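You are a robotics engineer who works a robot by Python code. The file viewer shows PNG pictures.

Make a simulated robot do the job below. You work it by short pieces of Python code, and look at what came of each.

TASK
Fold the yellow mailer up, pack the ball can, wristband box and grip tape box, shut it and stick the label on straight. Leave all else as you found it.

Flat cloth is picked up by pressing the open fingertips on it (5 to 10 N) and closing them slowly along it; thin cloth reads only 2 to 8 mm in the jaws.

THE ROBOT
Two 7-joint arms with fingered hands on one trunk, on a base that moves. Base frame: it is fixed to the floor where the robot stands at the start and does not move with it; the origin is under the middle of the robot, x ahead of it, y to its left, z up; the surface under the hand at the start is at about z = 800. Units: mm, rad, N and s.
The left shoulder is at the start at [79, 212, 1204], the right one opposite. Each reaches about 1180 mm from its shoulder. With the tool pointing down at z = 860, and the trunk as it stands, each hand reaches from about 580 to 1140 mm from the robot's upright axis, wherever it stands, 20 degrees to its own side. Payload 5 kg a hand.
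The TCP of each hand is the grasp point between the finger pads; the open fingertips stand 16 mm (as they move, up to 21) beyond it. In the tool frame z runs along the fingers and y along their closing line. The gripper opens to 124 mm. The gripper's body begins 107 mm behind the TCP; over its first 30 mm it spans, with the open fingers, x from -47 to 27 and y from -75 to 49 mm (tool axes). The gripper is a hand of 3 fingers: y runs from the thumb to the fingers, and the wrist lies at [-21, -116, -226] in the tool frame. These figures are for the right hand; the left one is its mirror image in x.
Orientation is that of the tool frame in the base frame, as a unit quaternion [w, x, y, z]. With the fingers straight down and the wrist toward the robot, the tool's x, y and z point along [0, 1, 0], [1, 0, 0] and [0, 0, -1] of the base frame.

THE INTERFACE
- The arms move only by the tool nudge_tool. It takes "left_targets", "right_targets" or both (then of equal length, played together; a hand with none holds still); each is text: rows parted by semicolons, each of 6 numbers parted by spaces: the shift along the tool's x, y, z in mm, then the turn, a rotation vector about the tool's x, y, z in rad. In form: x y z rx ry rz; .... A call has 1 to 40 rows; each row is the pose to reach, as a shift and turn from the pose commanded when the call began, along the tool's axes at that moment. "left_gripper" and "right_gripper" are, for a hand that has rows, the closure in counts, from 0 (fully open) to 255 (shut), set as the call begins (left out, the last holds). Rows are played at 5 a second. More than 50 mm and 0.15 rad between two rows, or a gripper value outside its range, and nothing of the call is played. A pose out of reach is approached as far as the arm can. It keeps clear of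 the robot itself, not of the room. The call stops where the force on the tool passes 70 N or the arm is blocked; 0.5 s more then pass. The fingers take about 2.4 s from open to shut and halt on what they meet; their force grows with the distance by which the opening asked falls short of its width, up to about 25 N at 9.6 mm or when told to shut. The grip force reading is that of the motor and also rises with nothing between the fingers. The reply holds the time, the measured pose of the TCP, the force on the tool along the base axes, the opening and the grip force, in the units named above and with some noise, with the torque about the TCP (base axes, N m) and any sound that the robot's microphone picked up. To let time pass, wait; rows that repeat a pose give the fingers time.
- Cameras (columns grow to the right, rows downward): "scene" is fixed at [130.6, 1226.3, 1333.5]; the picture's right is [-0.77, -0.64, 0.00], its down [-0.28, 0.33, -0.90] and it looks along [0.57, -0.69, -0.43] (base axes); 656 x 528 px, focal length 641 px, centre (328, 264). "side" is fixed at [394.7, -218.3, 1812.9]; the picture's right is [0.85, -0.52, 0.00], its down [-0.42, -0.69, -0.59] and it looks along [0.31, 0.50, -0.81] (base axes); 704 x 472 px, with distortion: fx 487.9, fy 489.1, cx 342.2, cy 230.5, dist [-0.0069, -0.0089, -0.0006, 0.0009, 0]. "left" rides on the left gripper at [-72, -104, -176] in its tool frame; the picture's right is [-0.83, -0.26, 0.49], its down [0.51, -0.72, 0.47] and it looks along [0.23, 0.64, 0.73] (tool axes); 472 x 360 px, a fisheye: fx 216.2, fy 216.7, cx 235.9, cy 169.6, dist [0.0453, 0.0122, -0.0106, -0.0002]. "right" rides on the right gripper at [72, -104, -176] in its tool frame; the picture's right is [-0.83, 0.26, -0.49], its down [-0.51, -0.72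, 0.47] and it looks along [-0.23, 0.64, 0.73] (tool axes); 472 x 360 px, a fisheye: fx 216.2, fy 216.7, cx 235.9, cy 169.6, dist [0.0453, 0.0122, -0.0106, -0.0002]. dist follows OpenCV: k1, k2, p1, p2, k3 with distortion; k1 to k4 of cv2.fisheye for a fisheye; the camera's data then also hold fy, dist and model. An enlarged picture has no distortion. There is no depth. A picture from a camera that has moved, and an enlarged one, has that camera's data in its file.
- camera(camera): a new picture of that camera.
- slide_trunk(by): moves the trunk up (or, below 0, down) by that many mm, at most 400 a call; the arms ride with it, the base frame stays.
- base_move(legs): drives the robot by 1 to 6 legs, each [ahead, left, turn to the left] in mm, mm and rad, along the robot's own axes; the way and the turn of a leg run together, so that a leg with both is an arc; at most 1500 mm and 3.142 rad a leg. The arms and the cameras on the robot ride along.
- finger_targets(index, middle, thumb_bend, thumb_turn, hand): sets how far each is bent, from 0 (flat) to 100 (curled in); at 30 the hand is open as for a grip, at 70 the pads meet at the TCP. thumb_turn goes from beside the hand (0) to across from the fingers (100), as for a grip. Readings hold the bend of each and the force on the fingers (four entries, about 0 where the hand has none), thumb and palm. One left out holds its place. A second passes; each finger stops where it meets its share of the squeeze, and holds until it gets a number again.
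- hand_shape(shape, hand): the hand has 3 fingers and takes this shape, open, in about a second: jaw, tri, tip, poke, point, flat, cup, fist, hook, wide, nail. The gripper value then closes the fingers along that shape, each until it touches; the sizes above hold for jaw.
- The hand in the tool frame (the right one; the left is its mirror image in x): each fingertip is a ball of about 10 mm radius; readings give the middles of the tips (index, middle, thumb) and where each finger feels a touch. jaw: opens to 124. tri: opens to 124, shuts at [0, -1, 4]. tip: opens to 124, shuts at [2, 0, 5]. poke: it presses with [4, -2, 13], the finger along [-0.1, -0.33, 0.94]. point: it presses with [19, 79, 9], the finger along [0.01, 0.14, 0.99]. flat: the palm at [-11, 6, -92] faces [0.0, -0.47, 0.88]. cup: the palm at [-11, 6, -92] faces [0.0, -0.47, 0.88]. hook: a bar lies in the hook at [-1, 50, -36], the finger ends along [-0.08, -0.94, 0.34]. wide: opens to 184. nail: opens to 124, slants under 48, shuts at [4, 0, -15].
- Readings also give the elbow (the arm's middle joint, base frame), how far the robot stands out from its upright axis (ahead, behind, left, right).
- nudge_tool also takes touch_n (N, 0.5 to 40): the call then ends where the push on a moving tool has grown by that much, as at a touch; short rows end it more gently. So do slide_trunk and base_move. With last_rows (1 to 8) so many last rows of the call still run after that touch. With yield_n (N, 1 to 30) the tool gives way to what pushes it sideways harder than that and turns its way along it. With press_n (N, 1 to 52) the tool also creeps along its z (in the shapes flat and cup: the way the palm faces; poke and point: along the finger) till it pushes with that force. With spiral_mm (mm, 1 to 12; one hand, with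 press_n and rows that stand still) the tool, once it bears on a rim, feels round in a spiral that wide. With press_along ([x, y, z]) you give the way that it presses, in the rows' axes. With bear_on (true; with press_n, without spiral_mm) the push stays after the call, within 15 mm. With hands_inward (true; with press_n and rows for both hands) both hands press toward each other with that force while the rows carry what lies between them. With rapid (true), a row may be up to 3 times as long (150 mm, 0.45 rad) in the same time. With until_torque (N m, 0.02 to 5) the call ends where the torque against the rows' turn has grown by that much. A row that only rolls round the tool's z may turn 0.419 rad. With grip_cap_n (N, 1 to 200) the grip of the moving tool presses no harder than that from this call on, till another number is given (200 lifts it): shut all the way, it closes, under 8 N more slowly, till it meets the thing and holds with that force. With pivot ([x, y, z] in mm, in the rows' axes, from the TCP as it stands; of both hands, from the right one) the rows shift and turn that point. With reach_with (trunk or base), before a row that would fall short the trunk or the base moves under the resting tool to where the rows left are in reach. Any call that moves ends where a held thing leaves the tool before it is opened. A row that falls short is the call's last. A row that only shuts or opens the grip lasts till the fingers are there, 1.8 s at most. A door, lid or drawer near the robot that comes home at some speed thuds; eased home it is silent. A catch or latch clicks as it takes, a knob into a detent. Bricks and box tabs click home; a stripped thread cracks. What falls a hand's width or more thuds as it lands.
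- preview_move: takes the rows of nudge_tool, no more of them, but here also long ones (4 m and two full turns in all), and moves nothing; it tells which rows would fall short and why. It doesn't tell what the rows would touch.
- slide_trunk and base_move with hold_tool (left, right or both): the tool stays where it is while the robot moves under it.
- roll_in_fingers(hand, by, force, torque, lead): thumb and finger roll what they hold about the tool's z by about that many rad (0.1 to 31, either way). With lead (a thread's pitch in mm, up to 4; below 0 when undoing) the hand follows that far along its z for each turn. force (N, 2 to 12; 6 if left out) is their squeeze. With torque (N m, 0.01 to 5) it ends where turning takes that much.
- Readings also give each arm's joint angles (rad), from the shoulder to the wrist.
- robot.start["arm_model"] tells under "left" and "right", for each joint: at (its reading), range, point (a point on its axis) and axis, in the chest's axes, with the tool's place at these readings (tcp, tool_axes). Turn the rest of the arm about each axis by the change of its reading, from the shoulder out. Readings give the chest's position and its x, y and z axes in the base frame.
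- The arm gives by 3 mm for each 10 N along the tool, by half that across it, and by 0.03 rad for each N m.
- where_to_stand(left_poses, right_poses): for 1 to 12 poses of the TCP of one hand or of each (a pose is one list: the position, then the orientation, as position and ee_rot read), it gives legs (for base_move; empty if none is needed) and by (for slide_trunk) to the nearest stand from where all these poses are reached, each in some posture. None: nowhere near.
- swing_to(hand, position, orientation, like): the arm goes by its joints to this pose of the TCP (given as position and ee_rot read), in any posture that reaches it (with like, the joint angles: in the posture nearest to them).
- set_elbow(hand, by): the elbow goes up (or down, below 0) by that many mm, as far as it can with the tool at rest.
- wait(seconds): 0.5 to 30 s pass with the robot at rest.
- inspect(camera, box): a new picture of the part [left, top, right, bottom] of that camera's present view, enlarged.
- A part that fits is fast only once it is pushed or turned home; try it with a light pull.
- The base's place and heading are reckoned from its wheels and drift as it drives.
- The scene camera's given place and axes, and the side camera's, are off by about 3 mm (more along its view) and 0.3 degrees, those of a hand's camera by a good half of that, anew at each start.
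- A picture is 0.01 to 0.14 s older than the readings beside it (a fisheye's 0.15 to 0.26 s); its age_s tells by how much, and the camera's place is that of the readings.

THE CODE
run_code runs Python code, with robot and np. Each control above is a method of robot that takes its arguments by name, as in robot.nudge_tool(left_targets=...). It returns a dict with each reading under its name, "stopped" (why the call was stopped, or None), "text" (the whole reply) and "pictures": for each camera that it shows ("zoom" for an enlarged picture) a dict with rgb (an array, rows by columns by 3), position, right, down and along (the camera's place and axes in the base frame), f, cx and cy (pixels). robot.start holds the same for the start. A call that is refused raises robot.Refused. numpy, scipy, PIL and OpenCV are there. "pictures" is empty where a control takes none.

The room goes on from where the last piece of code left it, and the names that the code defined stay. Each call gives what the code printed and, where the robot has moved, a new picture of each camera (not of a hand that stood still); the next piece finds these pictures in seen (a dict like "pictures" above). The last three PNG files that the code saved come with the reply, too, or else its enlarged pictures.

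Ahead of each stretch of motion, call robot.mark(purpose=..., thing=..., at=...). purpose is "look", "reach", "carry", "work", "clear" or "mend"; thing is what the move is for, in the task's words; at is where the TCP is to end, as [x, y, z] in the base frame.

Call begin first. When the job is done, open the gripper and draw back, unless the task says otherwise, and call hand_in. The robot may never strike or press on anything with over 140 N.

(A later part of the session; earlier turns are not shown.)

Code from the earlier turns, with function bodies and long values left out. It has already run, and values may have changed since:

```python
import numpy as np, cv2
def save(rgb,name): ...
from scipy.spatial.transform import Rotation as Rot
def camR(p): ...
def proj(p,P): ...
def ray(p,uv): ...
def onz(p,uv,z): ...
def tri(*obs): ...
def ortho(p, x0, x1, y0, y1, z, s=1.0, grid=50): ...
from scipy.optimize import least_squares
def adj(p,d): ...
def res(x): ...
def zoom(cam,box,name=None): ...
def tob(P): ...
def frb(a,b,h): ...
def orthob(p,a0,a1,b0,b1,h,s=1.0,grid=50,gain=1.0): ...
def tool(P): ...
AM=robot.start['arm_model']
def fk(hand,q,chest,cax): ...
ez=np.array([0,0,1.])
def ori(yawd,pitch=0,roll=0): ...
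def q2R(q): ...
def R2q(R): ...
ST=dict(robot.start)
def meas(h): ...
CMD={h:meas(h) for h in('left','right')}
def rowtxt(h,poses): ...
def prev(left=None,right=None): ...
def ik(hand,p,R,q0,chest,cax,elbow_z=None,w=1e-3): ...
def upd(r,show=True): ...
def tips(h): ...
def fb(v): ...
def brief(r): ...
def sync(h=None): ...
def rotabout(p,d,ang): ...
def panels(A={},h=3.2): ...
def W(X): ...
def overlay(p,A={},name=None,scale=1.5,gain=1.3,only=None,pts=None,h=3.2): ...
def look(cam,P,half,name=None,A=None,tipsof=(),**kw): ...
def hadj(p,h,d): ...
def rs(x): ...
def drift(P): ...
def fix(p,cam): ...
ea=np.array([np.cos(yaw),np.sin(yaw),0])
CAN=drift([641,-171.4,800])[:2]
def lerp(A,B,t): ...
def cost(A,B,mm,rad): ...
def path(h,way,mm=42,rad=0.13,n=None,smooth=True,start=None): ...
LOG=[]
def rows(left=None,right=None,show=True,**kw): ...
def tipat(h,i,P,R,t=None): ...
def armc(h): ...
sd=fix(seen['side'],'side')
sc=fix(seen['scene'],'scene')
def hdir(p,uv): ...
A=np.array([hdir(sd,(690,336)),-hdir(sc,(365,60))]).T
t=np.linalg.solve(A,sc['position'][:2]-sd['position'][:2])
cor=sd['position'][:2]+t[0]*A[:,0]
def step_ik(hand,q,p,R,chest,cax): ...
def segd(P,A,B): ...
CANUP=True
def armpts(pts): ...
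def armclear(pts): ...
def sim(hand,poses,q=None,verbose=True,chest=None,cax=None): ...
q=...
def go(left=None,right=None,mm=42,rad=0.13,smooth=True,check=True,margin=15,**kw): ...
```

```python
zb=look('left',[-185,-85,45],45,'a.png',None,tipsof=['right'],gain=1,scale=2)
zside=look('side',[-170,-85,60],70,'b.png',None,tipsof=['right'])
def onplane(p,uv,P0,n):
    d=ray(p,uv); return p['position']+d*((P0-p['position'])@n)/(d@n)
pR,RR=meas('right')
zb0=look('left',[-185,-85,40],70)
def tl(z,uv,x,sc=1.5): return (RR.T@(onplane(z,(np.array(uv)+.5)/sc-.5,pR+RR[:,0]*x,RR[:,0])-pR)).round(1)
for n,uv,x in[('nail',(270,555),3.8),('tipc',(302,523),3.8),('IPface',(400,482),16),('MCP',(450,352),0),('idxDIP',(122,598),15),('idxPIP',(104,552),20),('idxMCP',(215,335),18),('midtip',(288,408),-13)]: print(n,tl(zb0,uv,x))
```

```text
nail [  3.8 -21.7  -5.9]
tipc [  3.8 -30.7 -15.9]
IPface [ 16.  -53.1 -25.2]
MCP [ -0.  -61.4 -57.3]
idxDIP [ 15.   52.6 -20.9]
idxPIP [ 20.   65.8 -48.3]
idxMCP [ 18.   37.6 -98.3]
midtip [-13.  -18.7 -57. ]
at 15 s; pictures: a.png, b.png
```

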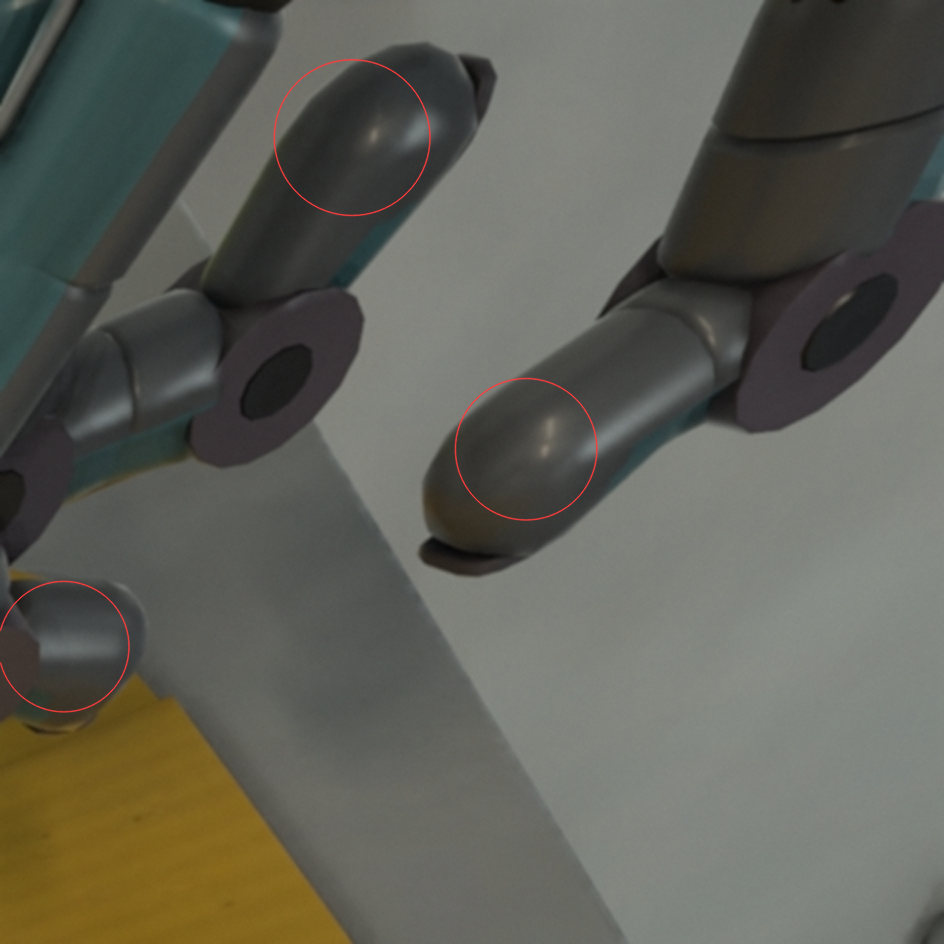

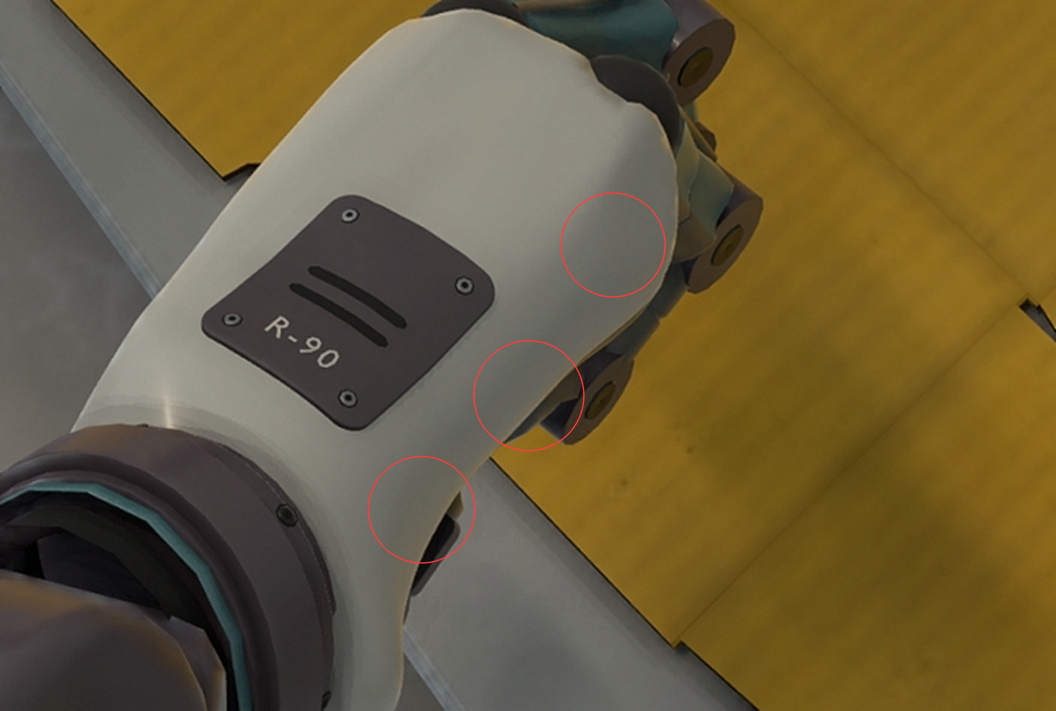

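```python
robot.mark(purpose='work',thing='hold the base of the yellow mailer down',at=list(frb(25,60,17)))
rows(left=[(frb(25,60,24),ori(-70)),(frb(25,60,22),ori(-70))],press_n=15,bear_on=True)
NT=np.array([3.8,-21.7,-5.9])
robot.mark(purpose='reach',thing='front wall of the yellow mailer',at=list(frb(-168,-85,0)))
Rn=ori(5,10)
go(right=[tipat('right',2,[-188,-88,9],Rn,NT)],show=False)
go(right=[tipat('right',2,[-188,-88,-4],Rn,NT)],mm=2,touch_n=2.0,check=False)
def pt(h,t): p,R=meas(h); return tob(p+R@t)
print(pt('right',NT),ST['right_fingertips'],[k for k in ST if 'touch' in k])
look('right',[-182,-88,5],30,'a.png',{},gain=1.1)
look('left',[-182,-88,10],40,'b.png',{},gain=1.1)
```

```text
t 16.2 stopped: None ["left joints allow a turn about the tool's z of: [2.793, -2.443]", 'stops so far: 1']
  l tcp [25.1 59.  19.4] F [-0.3  2.2 23.1] gap 10.6 ff [4.5, 0.0, 0.0, 0.0, 18.5, 0.1] elb [-360.  421.  190.] 
     tips [[23.0, 42.0, 13.8], [44.6, 51.2, 14.1], [19.9, 72.9, 16.5]]
  r tcp [-170.3  -85.3   39.8] F [-0.1 -0.6 -0.1] gap 38.8 ff [0.0, 0.0, 0.1, 0.0, 0.0, 0.0] elb [-670. -353.   99.] 
     tips [[-144.9, -77.1, 58.0], [-181.8, -100.4, 94.9], [-203.1, -87.1, 50.6]]
t 20.7 stopped: stopped in row 16 (right hand): the force on the tool changed by as much as was asked; the commanded pose now lies on the row's line, as far along as the tool got ["right joints allow a turn about the tool's z of: [0.349, -5.236]", 'stops so far: 1', "stopped in row 16 (right hand): the force on the tool changed by as much as was asked; the commanded pose now lies on the row's line, as far along as the tool got"]
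  l tcp [24.9 58.6 19.2] F [-2.1  1.  14.3] gap 11.7 ff [1.1, 0.4, 0.0, 0.0, 12.0, 0.0] elb [-356.  420.  189.] 
     tips [[22.3, 43.0, 15.8], [43.9, 49.9, 13.8], [19.7, 74.0, 16.2]]
  r tcp [-164.9  -88.1    0.2] F [-0.8 -0.6  0.7] gap 38.5 ff [0.0, 0.0, 0.0, 0.0, 0.8, 0.0] elb [-688. -332.   92.] 
     tips [[-139.1, -81.9, 18.5], [-177.9, -102.0, 55.3], [-197.0, -88.2, 10.4]]
[-187.54160299  -86.40414968    2.16033951] [[3.7, 29.1, -13.4], [-12.9, -4.3, -56.7], [2.9, -29.7, -15.7]] ['left_touch', 'right_touch']
at 21 s; pictures: scene, right, left, side, a.png, b.png
```

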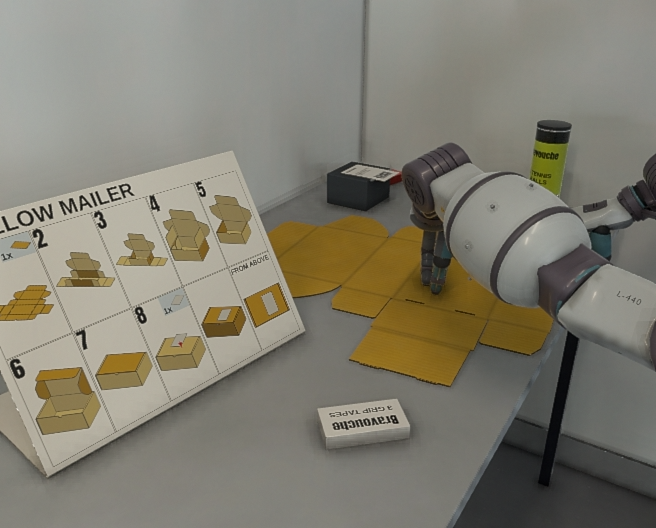

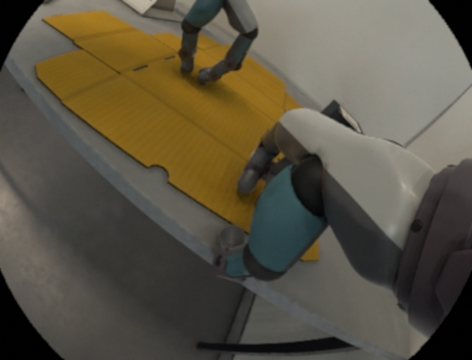

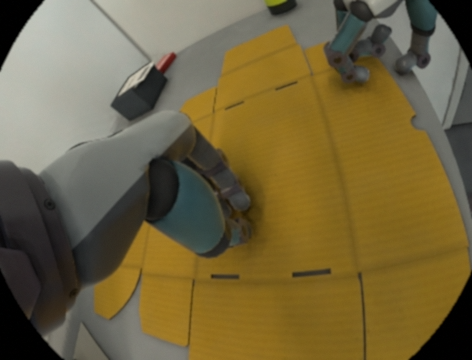

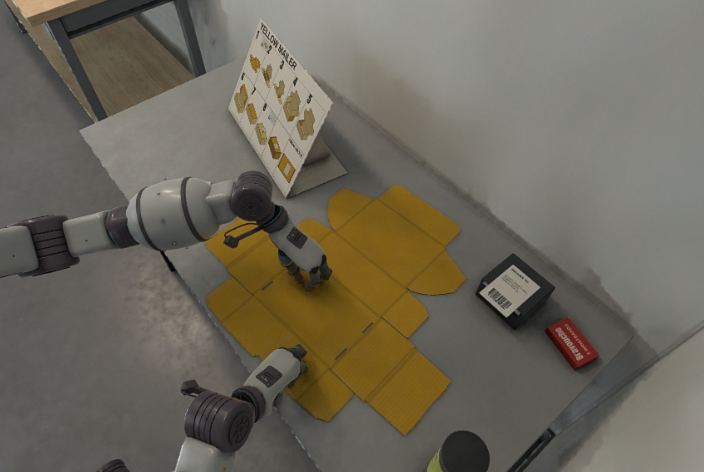

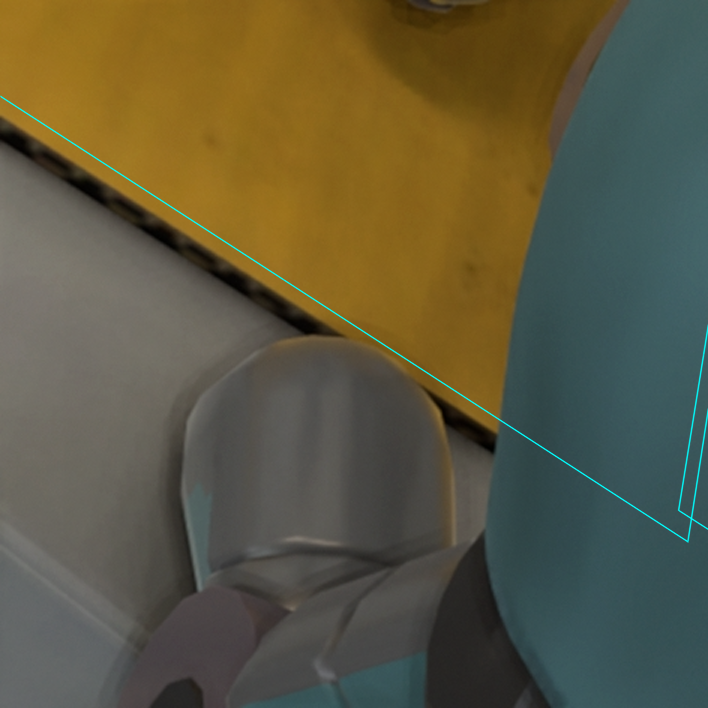

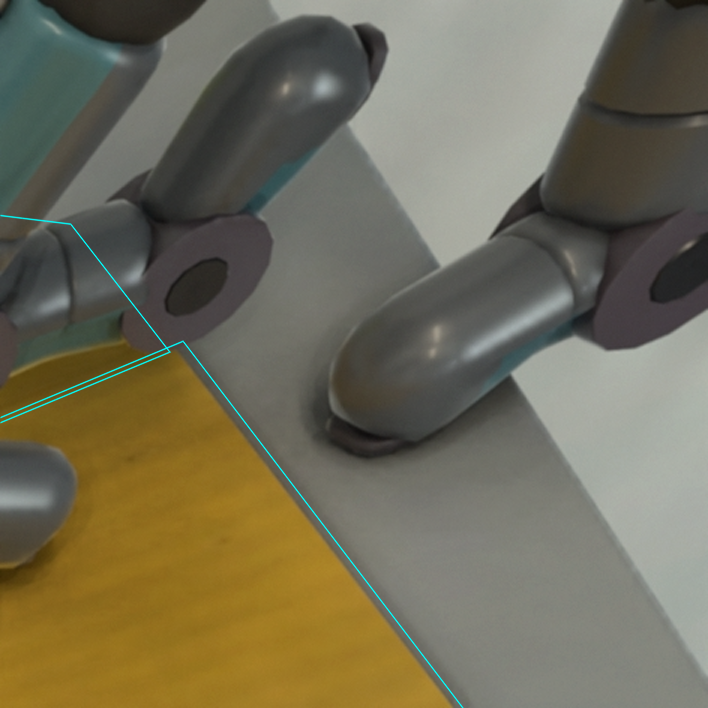

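```python
print(ST['right_touch'],ST['left_touch'])
robot.mark(purpose='work',thing='front wall of the yellow mailer',at=list(frb(-148,-88,0)))
p,R=meas('right')
go(right=[(p+4*ea-0.8*ez,R),(p+17*ea-0.8*ez,R)],mm=2.5,touch_n=6,check=False)
print(pt('right',NT),ST['right_fingertips'],ST['right_touch'])
look('right',[-178,-80,5],30,'a.png',None,gain=1.1)
look('left',[-178,-88,10],40,'b.png',None,gain=1.1)
```

```text
[None, None, [2.3, -31.6, -6.4]] [[-12.6, 14.8, 16.0], [10.6, 11.1, 15.7], [-4.4, -20.0, 15.1]]
t 22.7 stopped: None ["right joints allow a turn about the tool's z of: [0.349, -5.061]", 'stops so far: 1']
  l tcp [25.5 58.6 18.9] F [ 0.4 -0.2 14.3] gap 11.4 ff [4.8, 0.0, 0.1, 0.0, 9.3, 0.0] elb [-356.  420.  189.] 
     tips [[22.9, 42.5, 13.5], [44.5, 49.8, 13.7], [21.2, 73.0, 15.9]]
  r tcp [-149.8  -88.     0.8] F [-4.2 -0.6  1.5] gap 39.2 ff [0.0, 0.0, 0.0, 0.0, 5.3, 0.0] elb [-675. -329.   90.] 
     tips [[-124.0, -81.7, 19.1], [-162.6, -102.1, 55.9], [-182.7, -88.2, 11.0]]
[-172.45535576  -86.37871127    2.82426164] [[3.7, 29.1, -13.4], [-12.9, -4.3, -56.7], [3.0, -30.5, -15.8]] [None, None, [-0.3, -27.5, -5.1]]
at 23 s; pictures: scene, right, side, a.png, b.png
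```

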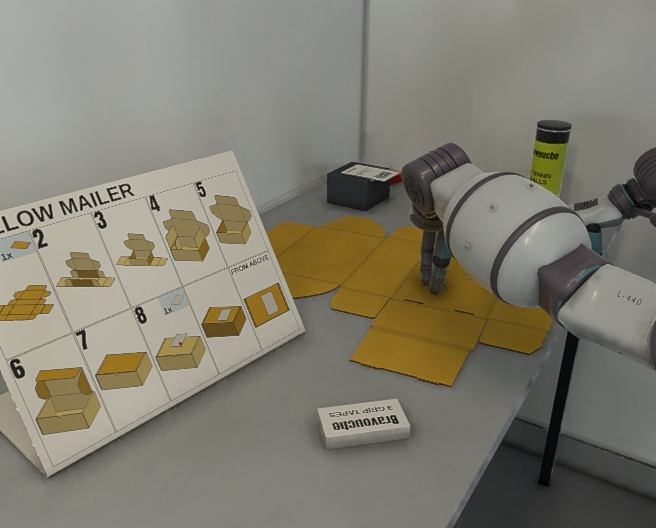

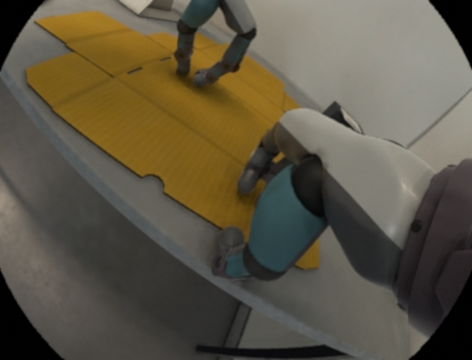

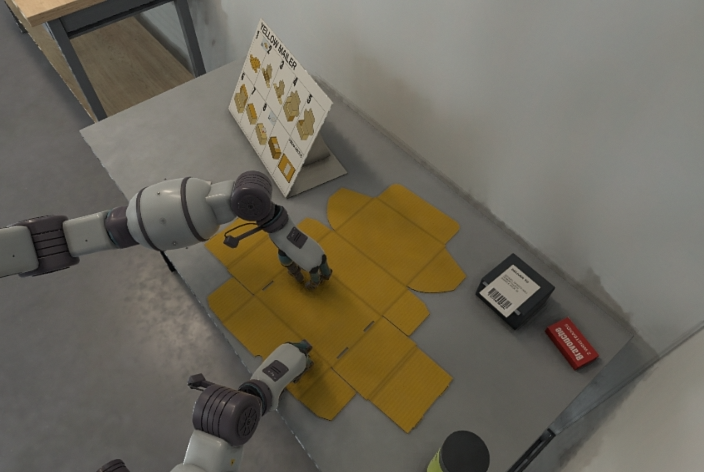

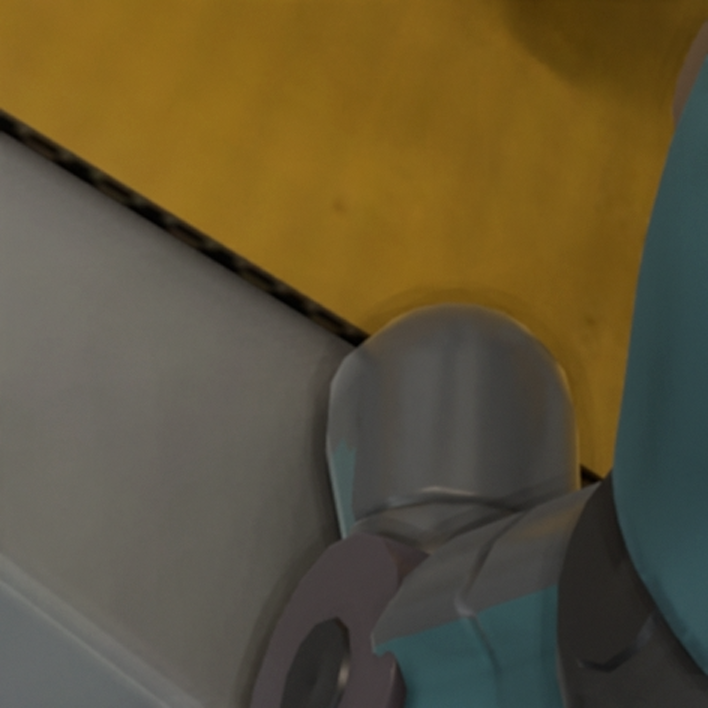

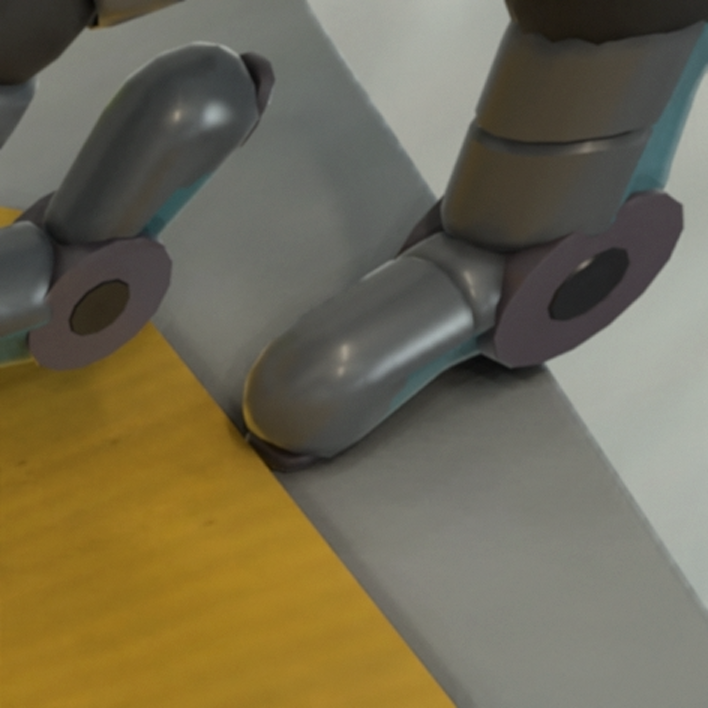

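```python
from scipy.ndimage import map_coordinates
def yel(p):
    im=np.asarray(p['rgb']).astype(float); return (im[...,0]-im[...,2])/(im[...,0]+im[...,2]+12)*(im[...,0]>im[...,1]*1.08)
def edgefit(pics,A,keys,use,rng=(10,6,4),h=2.5):
    A=dict(A)
    def samples(A):
        P=panels(A,h); S=[];D=[]
        for n in use:
            X=P[n]; X=np.vstack([X,X[:1]]); X0=panels({},h)[n]; X0=np.vstack([X0,X0[:1]])
            for i in range(len(X)-1):
                L=np.linalg.norm(X0[i+1]-X0[i])
                if L<12: continue
                for t in np.linspace(.15,.85,max(2,int(L/10))): S.append(X[i]+(X[i+1]-X[i])*t); D.append((X[i+1]-X[i])/L)
        return np.array(S),np.array(D)
    Y=[cv2.GaussianBlur(yel(p),(0,0),0.8) for p in pics]
    for R_ in rng:
        S,D=samples(A); M=[]
        for k,p in enumerate(pics):
            uv=proj(p,W(S)); d=proj(p,W(S+D))-uv; d/=np.linalg.norm(d,axis=1)[:,None]+1e-9; nrm=np.c_[-d[:,1],d[:,0]]
            dep=(W(S)-p['position'])@p['along']; pxmm=p['f']/np.maximum(dep,1); Hh,Ww=Y[k].shape
            for i in range(len(S)):
                r=R_*pxmm[i]+2
                if dep[i]<20 or not(r<uv[i,0]<Ww-r and r<uv[i,1]<Hh-r): continue
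                t=np.linspace(-r,r,41); v=map_coordinates(Y[k],(uv[i]+t[:,None]*nrm[i]).T[::-1],order=1)
                a,b=v[:4].mean(),v[-4:].mean()
                if max(a,b)>0.4 and min(a,b)<0.2:
                    c=np.where(np.diff(np.sign(v-(a+b)/2))!=0)[0]
                    if len(c)==1: j=c[0]; tt=t[j]+(t[1]-t[0])*((a+b)/2-v[j])/(v[j+1]-v[j]); M.append((k,i,uv[i]+tt*nrm[i],nrm[i],pxmm[i]))
        x0=np.array([A.get(k,0.) for k in keys])
        def f(x):
            S,_=samples({**A,**dict(zip(keys,x))}); U=[proj(p,W(S)) for p in pics]
            return np.r_[[(U[k][i]-u)@n/s for k,i,u,n,s in M],0.02*(x-x0)]
        s=least_squares(f,x0+1e-3,loss='cauchy',f_scale=1.0,diff_step=None,x_scale=1.); A.update({k:round(float(v),2) for k,v in zip(keys,s.x)})
    print('fit',{k:A[k] for k in keys},len(M),'med',np.median(np.abs(s.fun[:len(M)])).round(2)); return A
ALL=['F','Lid','T','FEL','FER','BEL','BER','DL','DR','OL','OR','IL','IR']
z1=look('side',[80,0,0],330); z2=look('scene',[60,120,0],220)
A=edgefit([z1,z2],{'yaw':1.0},['yaw','da','db'],ALL)
overlay(z1,A,'a.png')
```

```text
fit {'yaw': 0.97, 'da': 3.31, 'db': 0.22} 327 med 0.57
at 23 s; pictures: a.png
```

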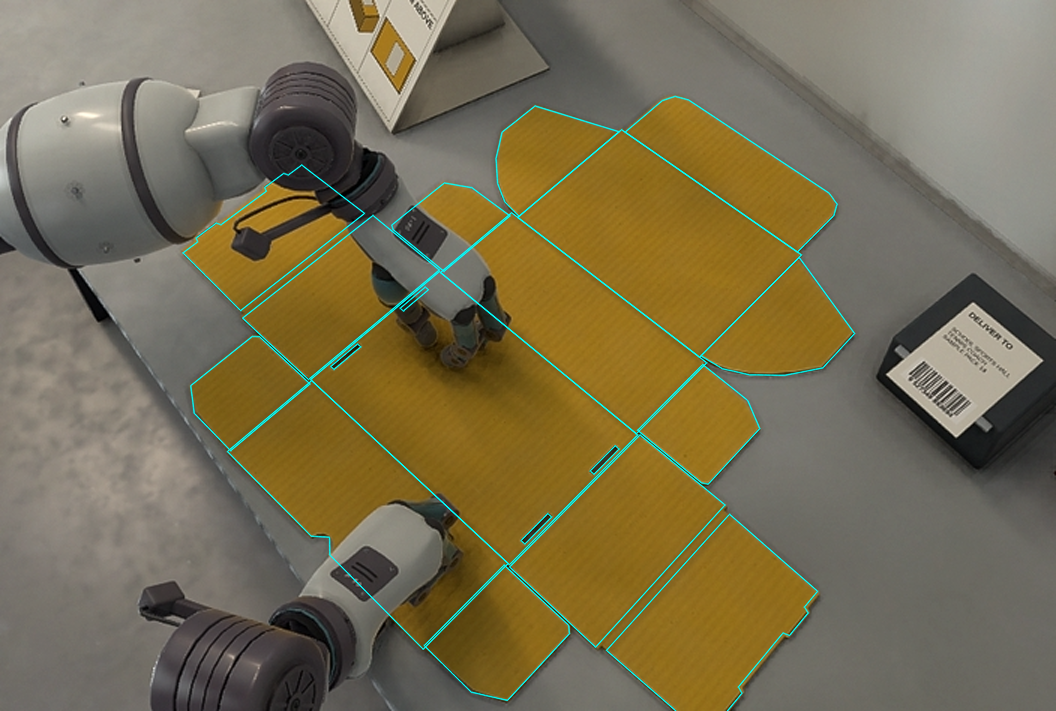

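```python
robot.mark(purpose='mend',thing='thumbnail under the front wall',at=list(frb(-145,-88,-4)))
upd(robot.finger_targets(index=90,hand='right'),False); print(ST['right_fingertips'],ST['right_bend'])
Rn=ori(1,-5)
go(right=[tipat('right',2,[-181,-87,5],ori(3,3),NT),tipat('right',2,[-182,-87,3],Rn,NT)],show=False)
go(right=[tipat('right',2,[-182,-87,-3],Rn,NT)],mm=1.5,touch_n=2.5,check=False)
print(pt('right',NT),ST['right_fingertips'],ST['right_touch'])
look('left',[-178,-88,10],40,'b.png',None,gain=1.1)
```

```text
[[7.5, -4.5, -34.3], [-12.9, -4.3, -56.7], [2.2, -30.5, -15.7]] [83.0, 93.0, 50.0, 100.0]
t 27.4 stopped: stopped in row 4 (right hand): the force on the tool changed by as much as was asked; the commanded pose now lies on the row's line, as far along as the tool got ["right joints allow a turn about the tool's z of: [0.698, -4.363]", 'stops so far: 1', "stopped in row 4 (right hand): the force on the tool changed by as much as was asked; the commanded pose now lies on the row's line, as far along as the tool got"]
  l tcp [27.3 57.6 19.1] F [ 2.4  0.2 15.1] gap 12.1 ff [3.2, 0.0, 0.0, 0.1, 12.2, 0.0] elb [-359.  419.  187.] 
     tips [[23.6, 41.1, 14.6], [46.2, 48.8, 13.9], [21.7, 72.8, 16.2]]
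  r tcp [-160.7  -90.6   -8. ] F [-0.5 -0.5 -0.1] gap 16.3 ff [0.1, 0.1, 0.0, 0.0, 0.5, 0.1] elb [-627. -300.   80.] 
     tips [[-176.0, -83.8, 40.3], [-159.9, -103.8, 48.8], [-188.5, -88.3, 10.7]]
[-181.85796707  -87.24489512   -0.25967503] [[7.4, -19.2, -46.8], [-12.9, -4.3, -56.7], [2.9, -29.3, -16.3]] [None, None, [-2.8, -21.4, -6.4]]
at 27 s; pictures: scene, right, side, b.png
```

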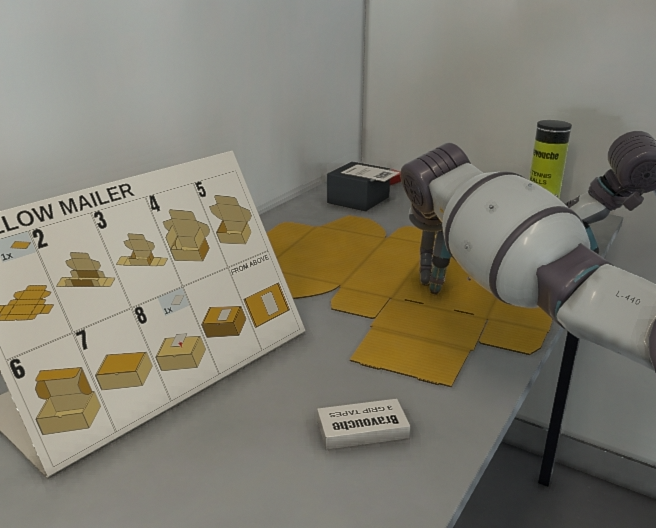

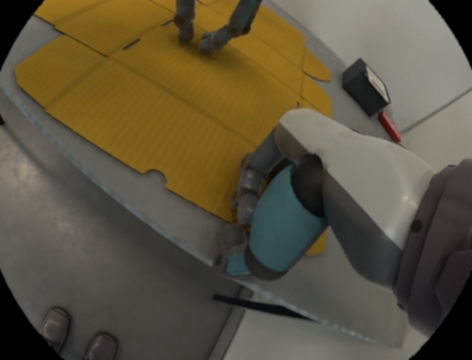

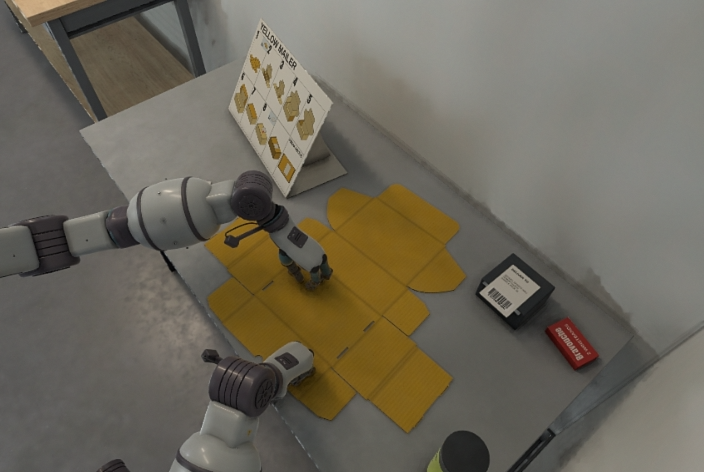

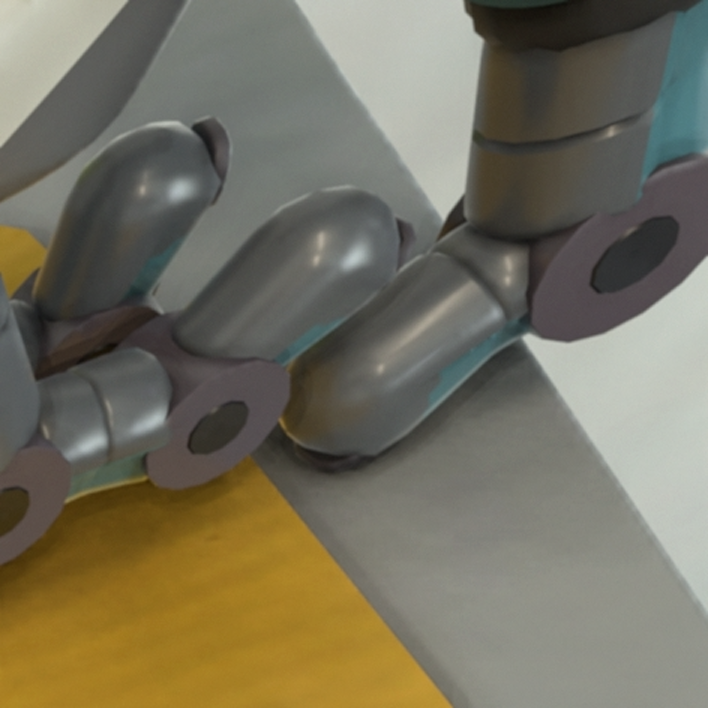

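```python
robot.mark(purpose='work',thing='front wall of the yellow mailer',at=list(frb(-148,-90,-8)))
p,R=meas('right')
go(right=[(p+3*ea-1.0*ez,R),(p+13*ea-1.0*ez,R)],mm=2,touch_n=5,check=False)
print(pt('right',NT),ST['right_fingertips'],ST['right_touch'])
look('right',[-178,-80,5],30,'a.png',None,gain=1.1)
look('left',[-172,-88,10],40,'b.png',None,gain=1.1)
```

```text
t 29.1 stopped: stopped in row 6 (right hand): the force on the tool changed by as much as was asked; the commanded pose now lies on the row's line, as far along as the tool got ["right joints allow a turn about the tool's z of: [0.873, -4.363]", 'stops so far: 1', "stopped in row 6 (right hand): the force on the tool changed by as much as was asked; the commanded pose now lies on the row's line, as far along as the tool got"]
  l tcp [27.1 57.5 19.5] F [ 1.5 -1.  16.2] gap 8.7 ff [1.8, 0.0, 0.1, 0.0, 14.0, 0.0] elb [-358.  419.  189.] 
     tips [[23.5, 41.0, 14.9], [46.1, 48.8, 14.3], [21.4, 72.7, 15.1]]
  r tcp [-152.5  -91.2   -8.7] F [-1.9 -0.6  2.1] gap 16.3 ff [0.0, 0.0, 0.0, 0.0, 2.9, 0.0] elb [-621. -296.   77.] 
     tips [[-167.6, -84.4, 39.6], [-151.5, -104.5, 48.1], [-181.4, -90.4, 10.1]]
[-173.6402711   -87.87814356   -0.89912625] [[7.4, -19.2, -46.8], [-12.9, -4.3, -56.7], [1.5, -30.4, -16.2]] [None, None, [-3.6, -22.4, -6.9]]
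at 29 s; pictures: scene, right, left, side, a.png, b.png
```

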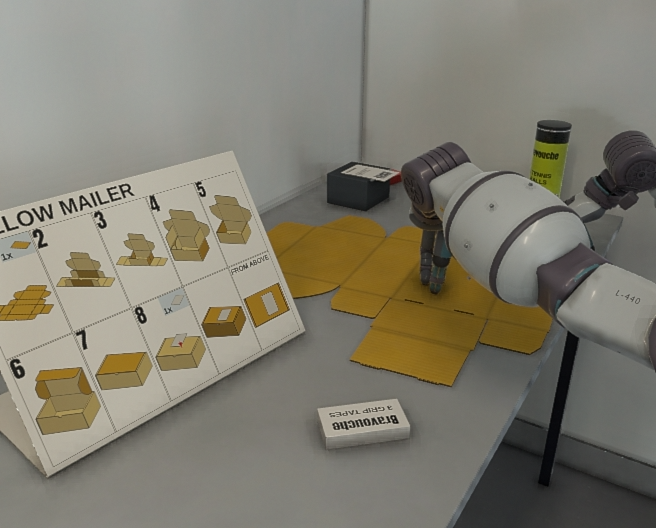

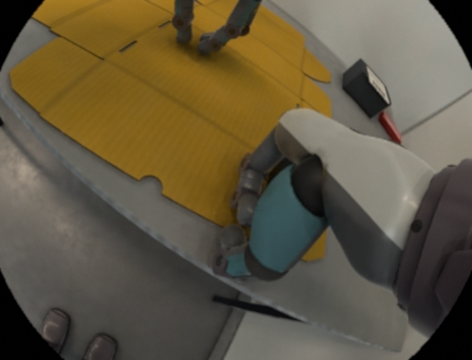

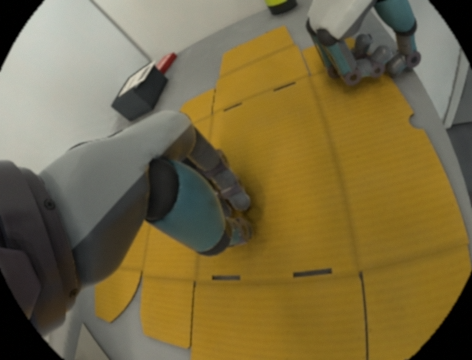

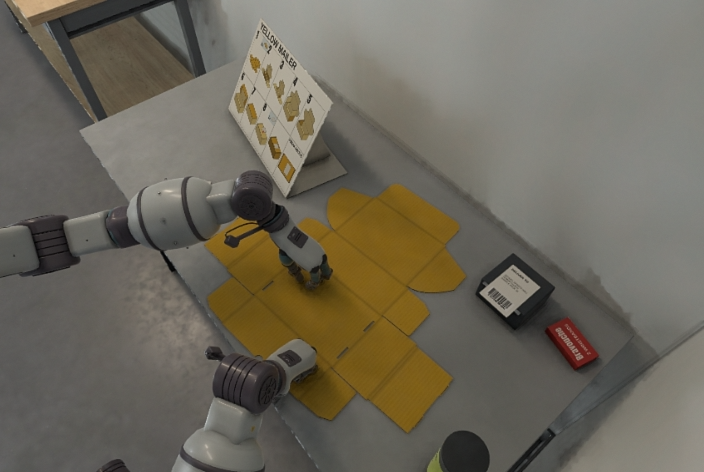

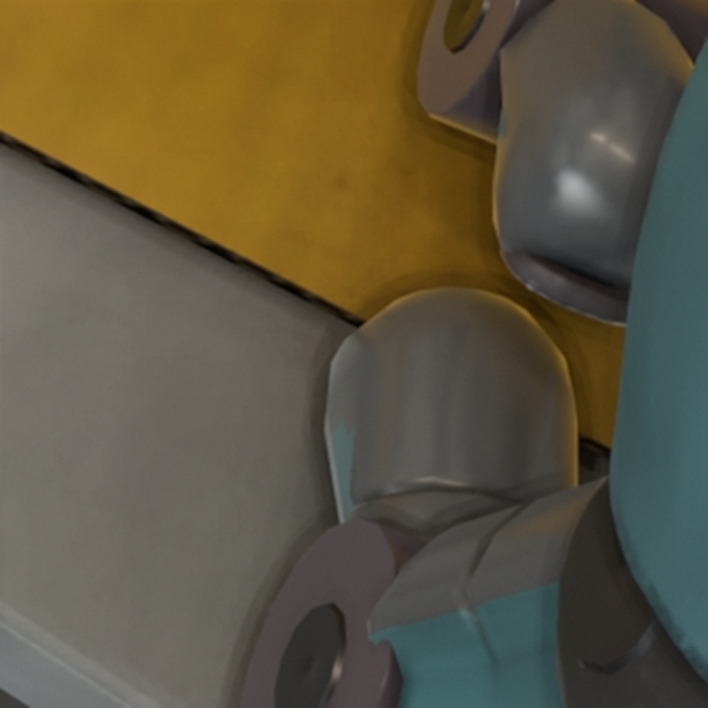

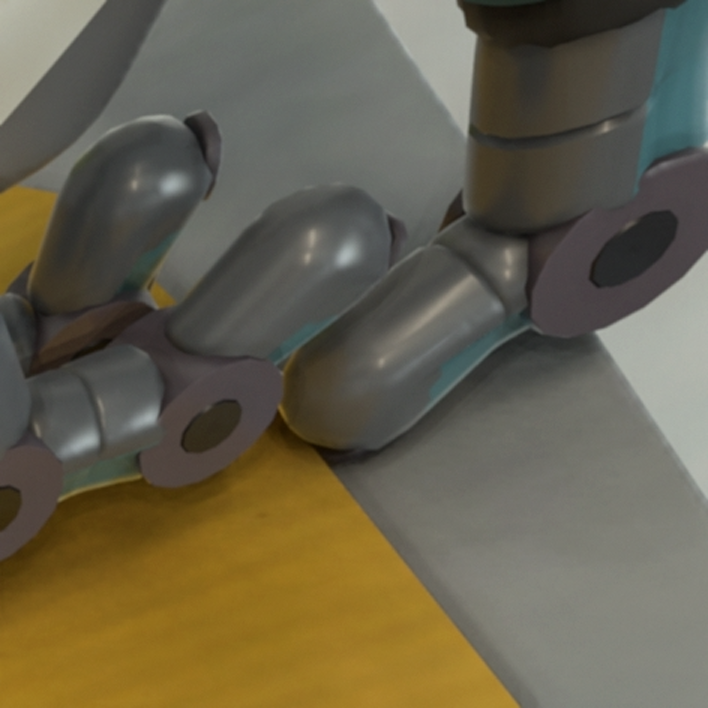

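```python
robot.mark(purpose='work',thing='front wall of the yellow mailer',at=list(frb(-138,-90,45)))
p,R=meas('right'); n0=pt('right',NT); hg=np.array([-76.9,1.6]); r0=np.hypot(n0[0]-hg[0],n0[2]-hg[1])
P=[]
for f in np.linspace(0,30,11)[1:]:
    ph=np.radians(f-1); P.append(tipat('right',2,[hg[0]-(r0-0.5)*np.cos(ph),n0[1],hg[1]+(r0-0.5)*np.sin(ph)],ori(1,-5+f/3),NT))
d=CMD['right'][1].T@(ea*np.cos(.2)-ez*np.sin(.2))
rows(right=P,press_n=2.5,press_along=[float(v) for v in d])
print(pt('right',NT),ST['right_fingertips'],ST['right_touch'])
look('right',[-160,-80,40],50,'a.png',None,gain=1.1)
look('left',[-160,-88,40],60,'b.png',None,gain=1.1)
```

```text
t 31.6 stopped: None ["right joints allow a turn about the tool's z of: [0.524, -4.887]", 'stops so far: 1']
  l tcp [25.5 57.4 20. ] F [ 1.5  1.1 15.1] gap 9.9 ff [1.5, 0.1, 0.1, 0.0, 14.1, 0.0] elb [-354.  419.  189.] 
     tips [[22.0, 40.2, 15.2], [44.4, 48.7, 14.7], [21.4, 71.8, 15.3]]
  r tcp [-133.7  -91.2   44. ] F [ 0.6 -0.6  0.6] gap 16.6 ff [0.1, 0.0, 0.0, 0.0, 0.0, 0.0] elb [-625. -303.   76.] 
     tips [[-157.1, -84.0, 88.9], [-142.9, -104.0, 100.2], [-165.3, -87.5, 58.2]]
[-155.89375053  -87.74361564   47.92439336] [[7.4, -19.2, -46.8], [-12.9, -4.3, -56.7], [4.1, -30.1, -17.0]] [None, None, [-3.6, -22.4, -6.9]]
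at 32 s; pictures: scene, right, side, a.png, b.png
```

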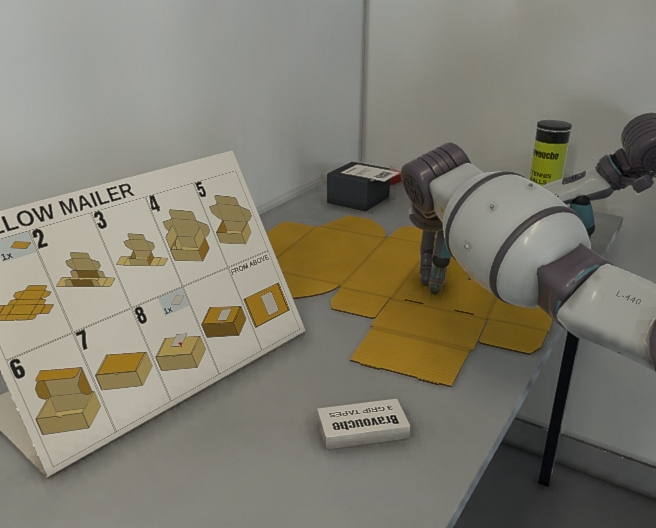

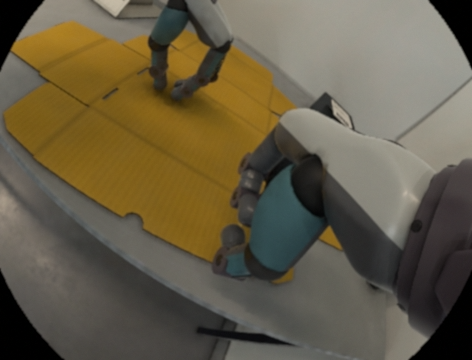

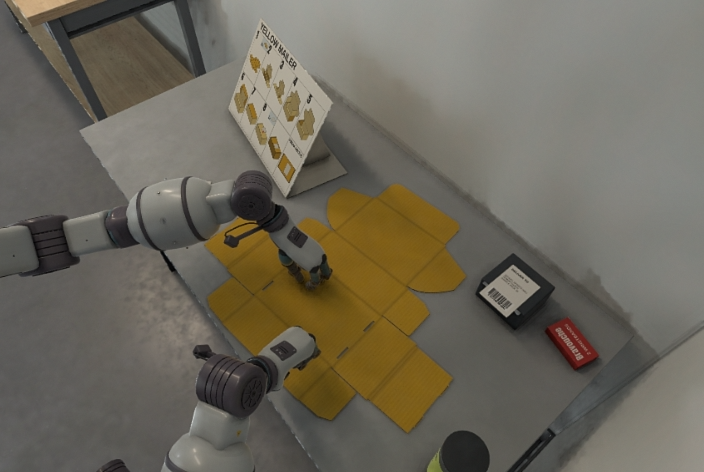

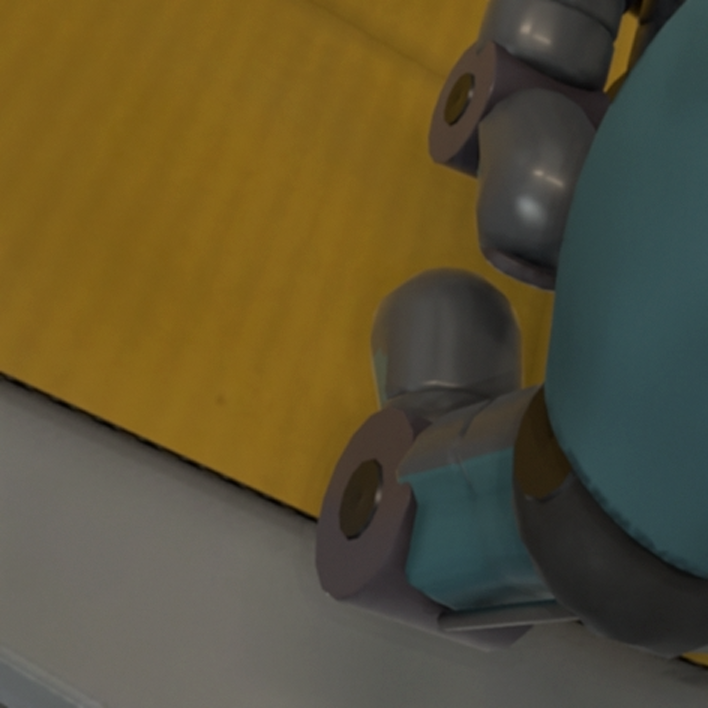

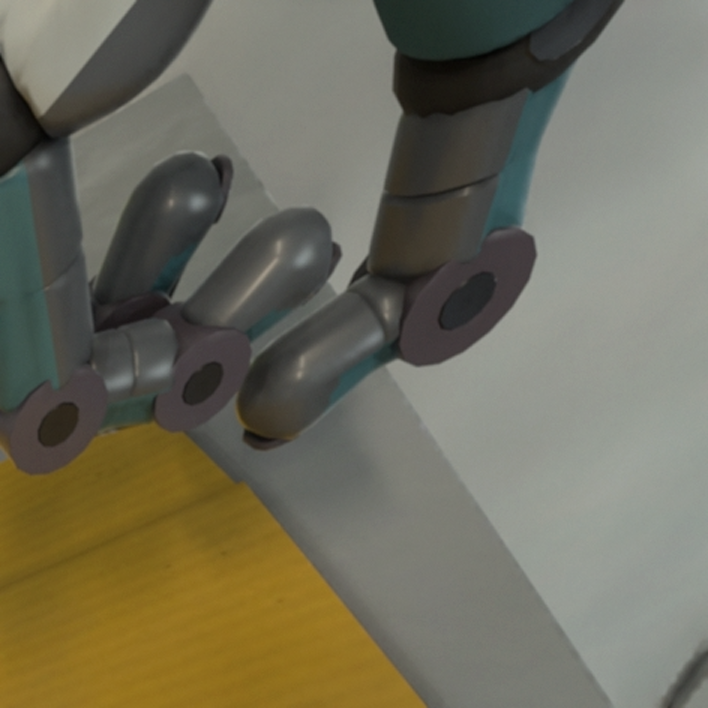

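```python
z1=look('side',[80,0,0],330); z2=look('scene',[60,120,0],220); z3=look('left',[-130,40,0],140); z4=look('right',[-150,20,0],120)
A=edgefit([z1,z2],A,['yaw','da','db'],[n for n in ALL if n[0]!='F'])
for zs in([z1,z2],[z3],[z4],[z3,z4]): edgefit(zs,A,['F'],['F','FEL','FER'])
overlay(z3,A,'a.png',scale=2,gain=1); overlay(z4,A,'b.png',scale=2,gain=1.1)
look('scene',[-150,170,0],50,'c.png',None)
print(LOG[-1])
```

```text
fit {'yaw': 0.98, 'da': 3.33, 'db': 0.37} 258 med 0.51
fit {'F': 0.42} 65 med 0.76
fit {'F': -0.29} 38 med 0.59
fit {'F': -2.66} 39 med 0.24
fit {'F': -0.9} 76 med 1.12
clock: 31.6
left_position: [622.2, 335.8, 820.0]
left_ee_rot: [0.0, 0.956, 0.295, 0.001]
left_force: [1.2, 1.4, 15.1]
left_still pressing with: 15
left_ft_torque: [0.17, 0.19, -0.03]
left_finger_gap: 9.9
left_gripper_force: 0.1
left_shape: jaw
left_bend: [66.0, 67.0, 67.0, 100.0]
left_finger forces: [1.5, 0.1, 0.1, 0.0, 14.1, 0.0]
left_fingertips: [[-9.2, 15.0, 4.8], [14.8, 14.7, 5.3], [1.1, -14.9, 4.7]]
left_touch: [[-14.3, 15.7, 16.3], -, [-4.6, -19.6, 16.1]]
left_joint angles: [0.82, 0.454, -0.71, 1.597, 1.051, -1.215, -0.607]
left_elbow: [165.8, 593.1, 988.7]
right_position: [504.4, 152.6, 844.0]
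right_ee_rot: [0.029, 0.608, 0.793, 0.034]
right_force: [0.7, -0.4, 0.6]
right_ft_torque: [0.01, -0.01, 0.02]
right_finger_gap: 16.6
right_gripper_force: 0.0
right_shape: fingers
right_bend: [90.0, 93.0, 50.0, 100.0]
right_finger forces: [0.1, 0.0, 0.0, 0.0, 0.0, 0.0]
right_fingertips: [[7.4, -19.2, -46.8], [-12.9, -4.3, -56.7], [4.1, -30.1, -17.0]]
right_joint angles: [0.147, 0.258, -0.356, 2.265, -0.098, -1.401, 0.431]
right_elbow: [80.1, -173.1, 876.2]
right joints allow a turn about the tool's z of: [0.524, -4.887]
trunk travel left (down, up): [-529.0, 34.0]
robot x, y, heading: [-17.9, 133.2, 0.253]
stands out: [721.0, 260.0, 495.0, 402.0]
chest position: [-8.2, 136.5, 1350.7]
chest axes: [[0.9377, 0.2429, -0.2486], [-0.2508, 0.968, 0.0], [0.2406, 0.0624, 0.9686]]
stops so far: 1
at 32 s; pictures: a.png, b.png, c.png
```

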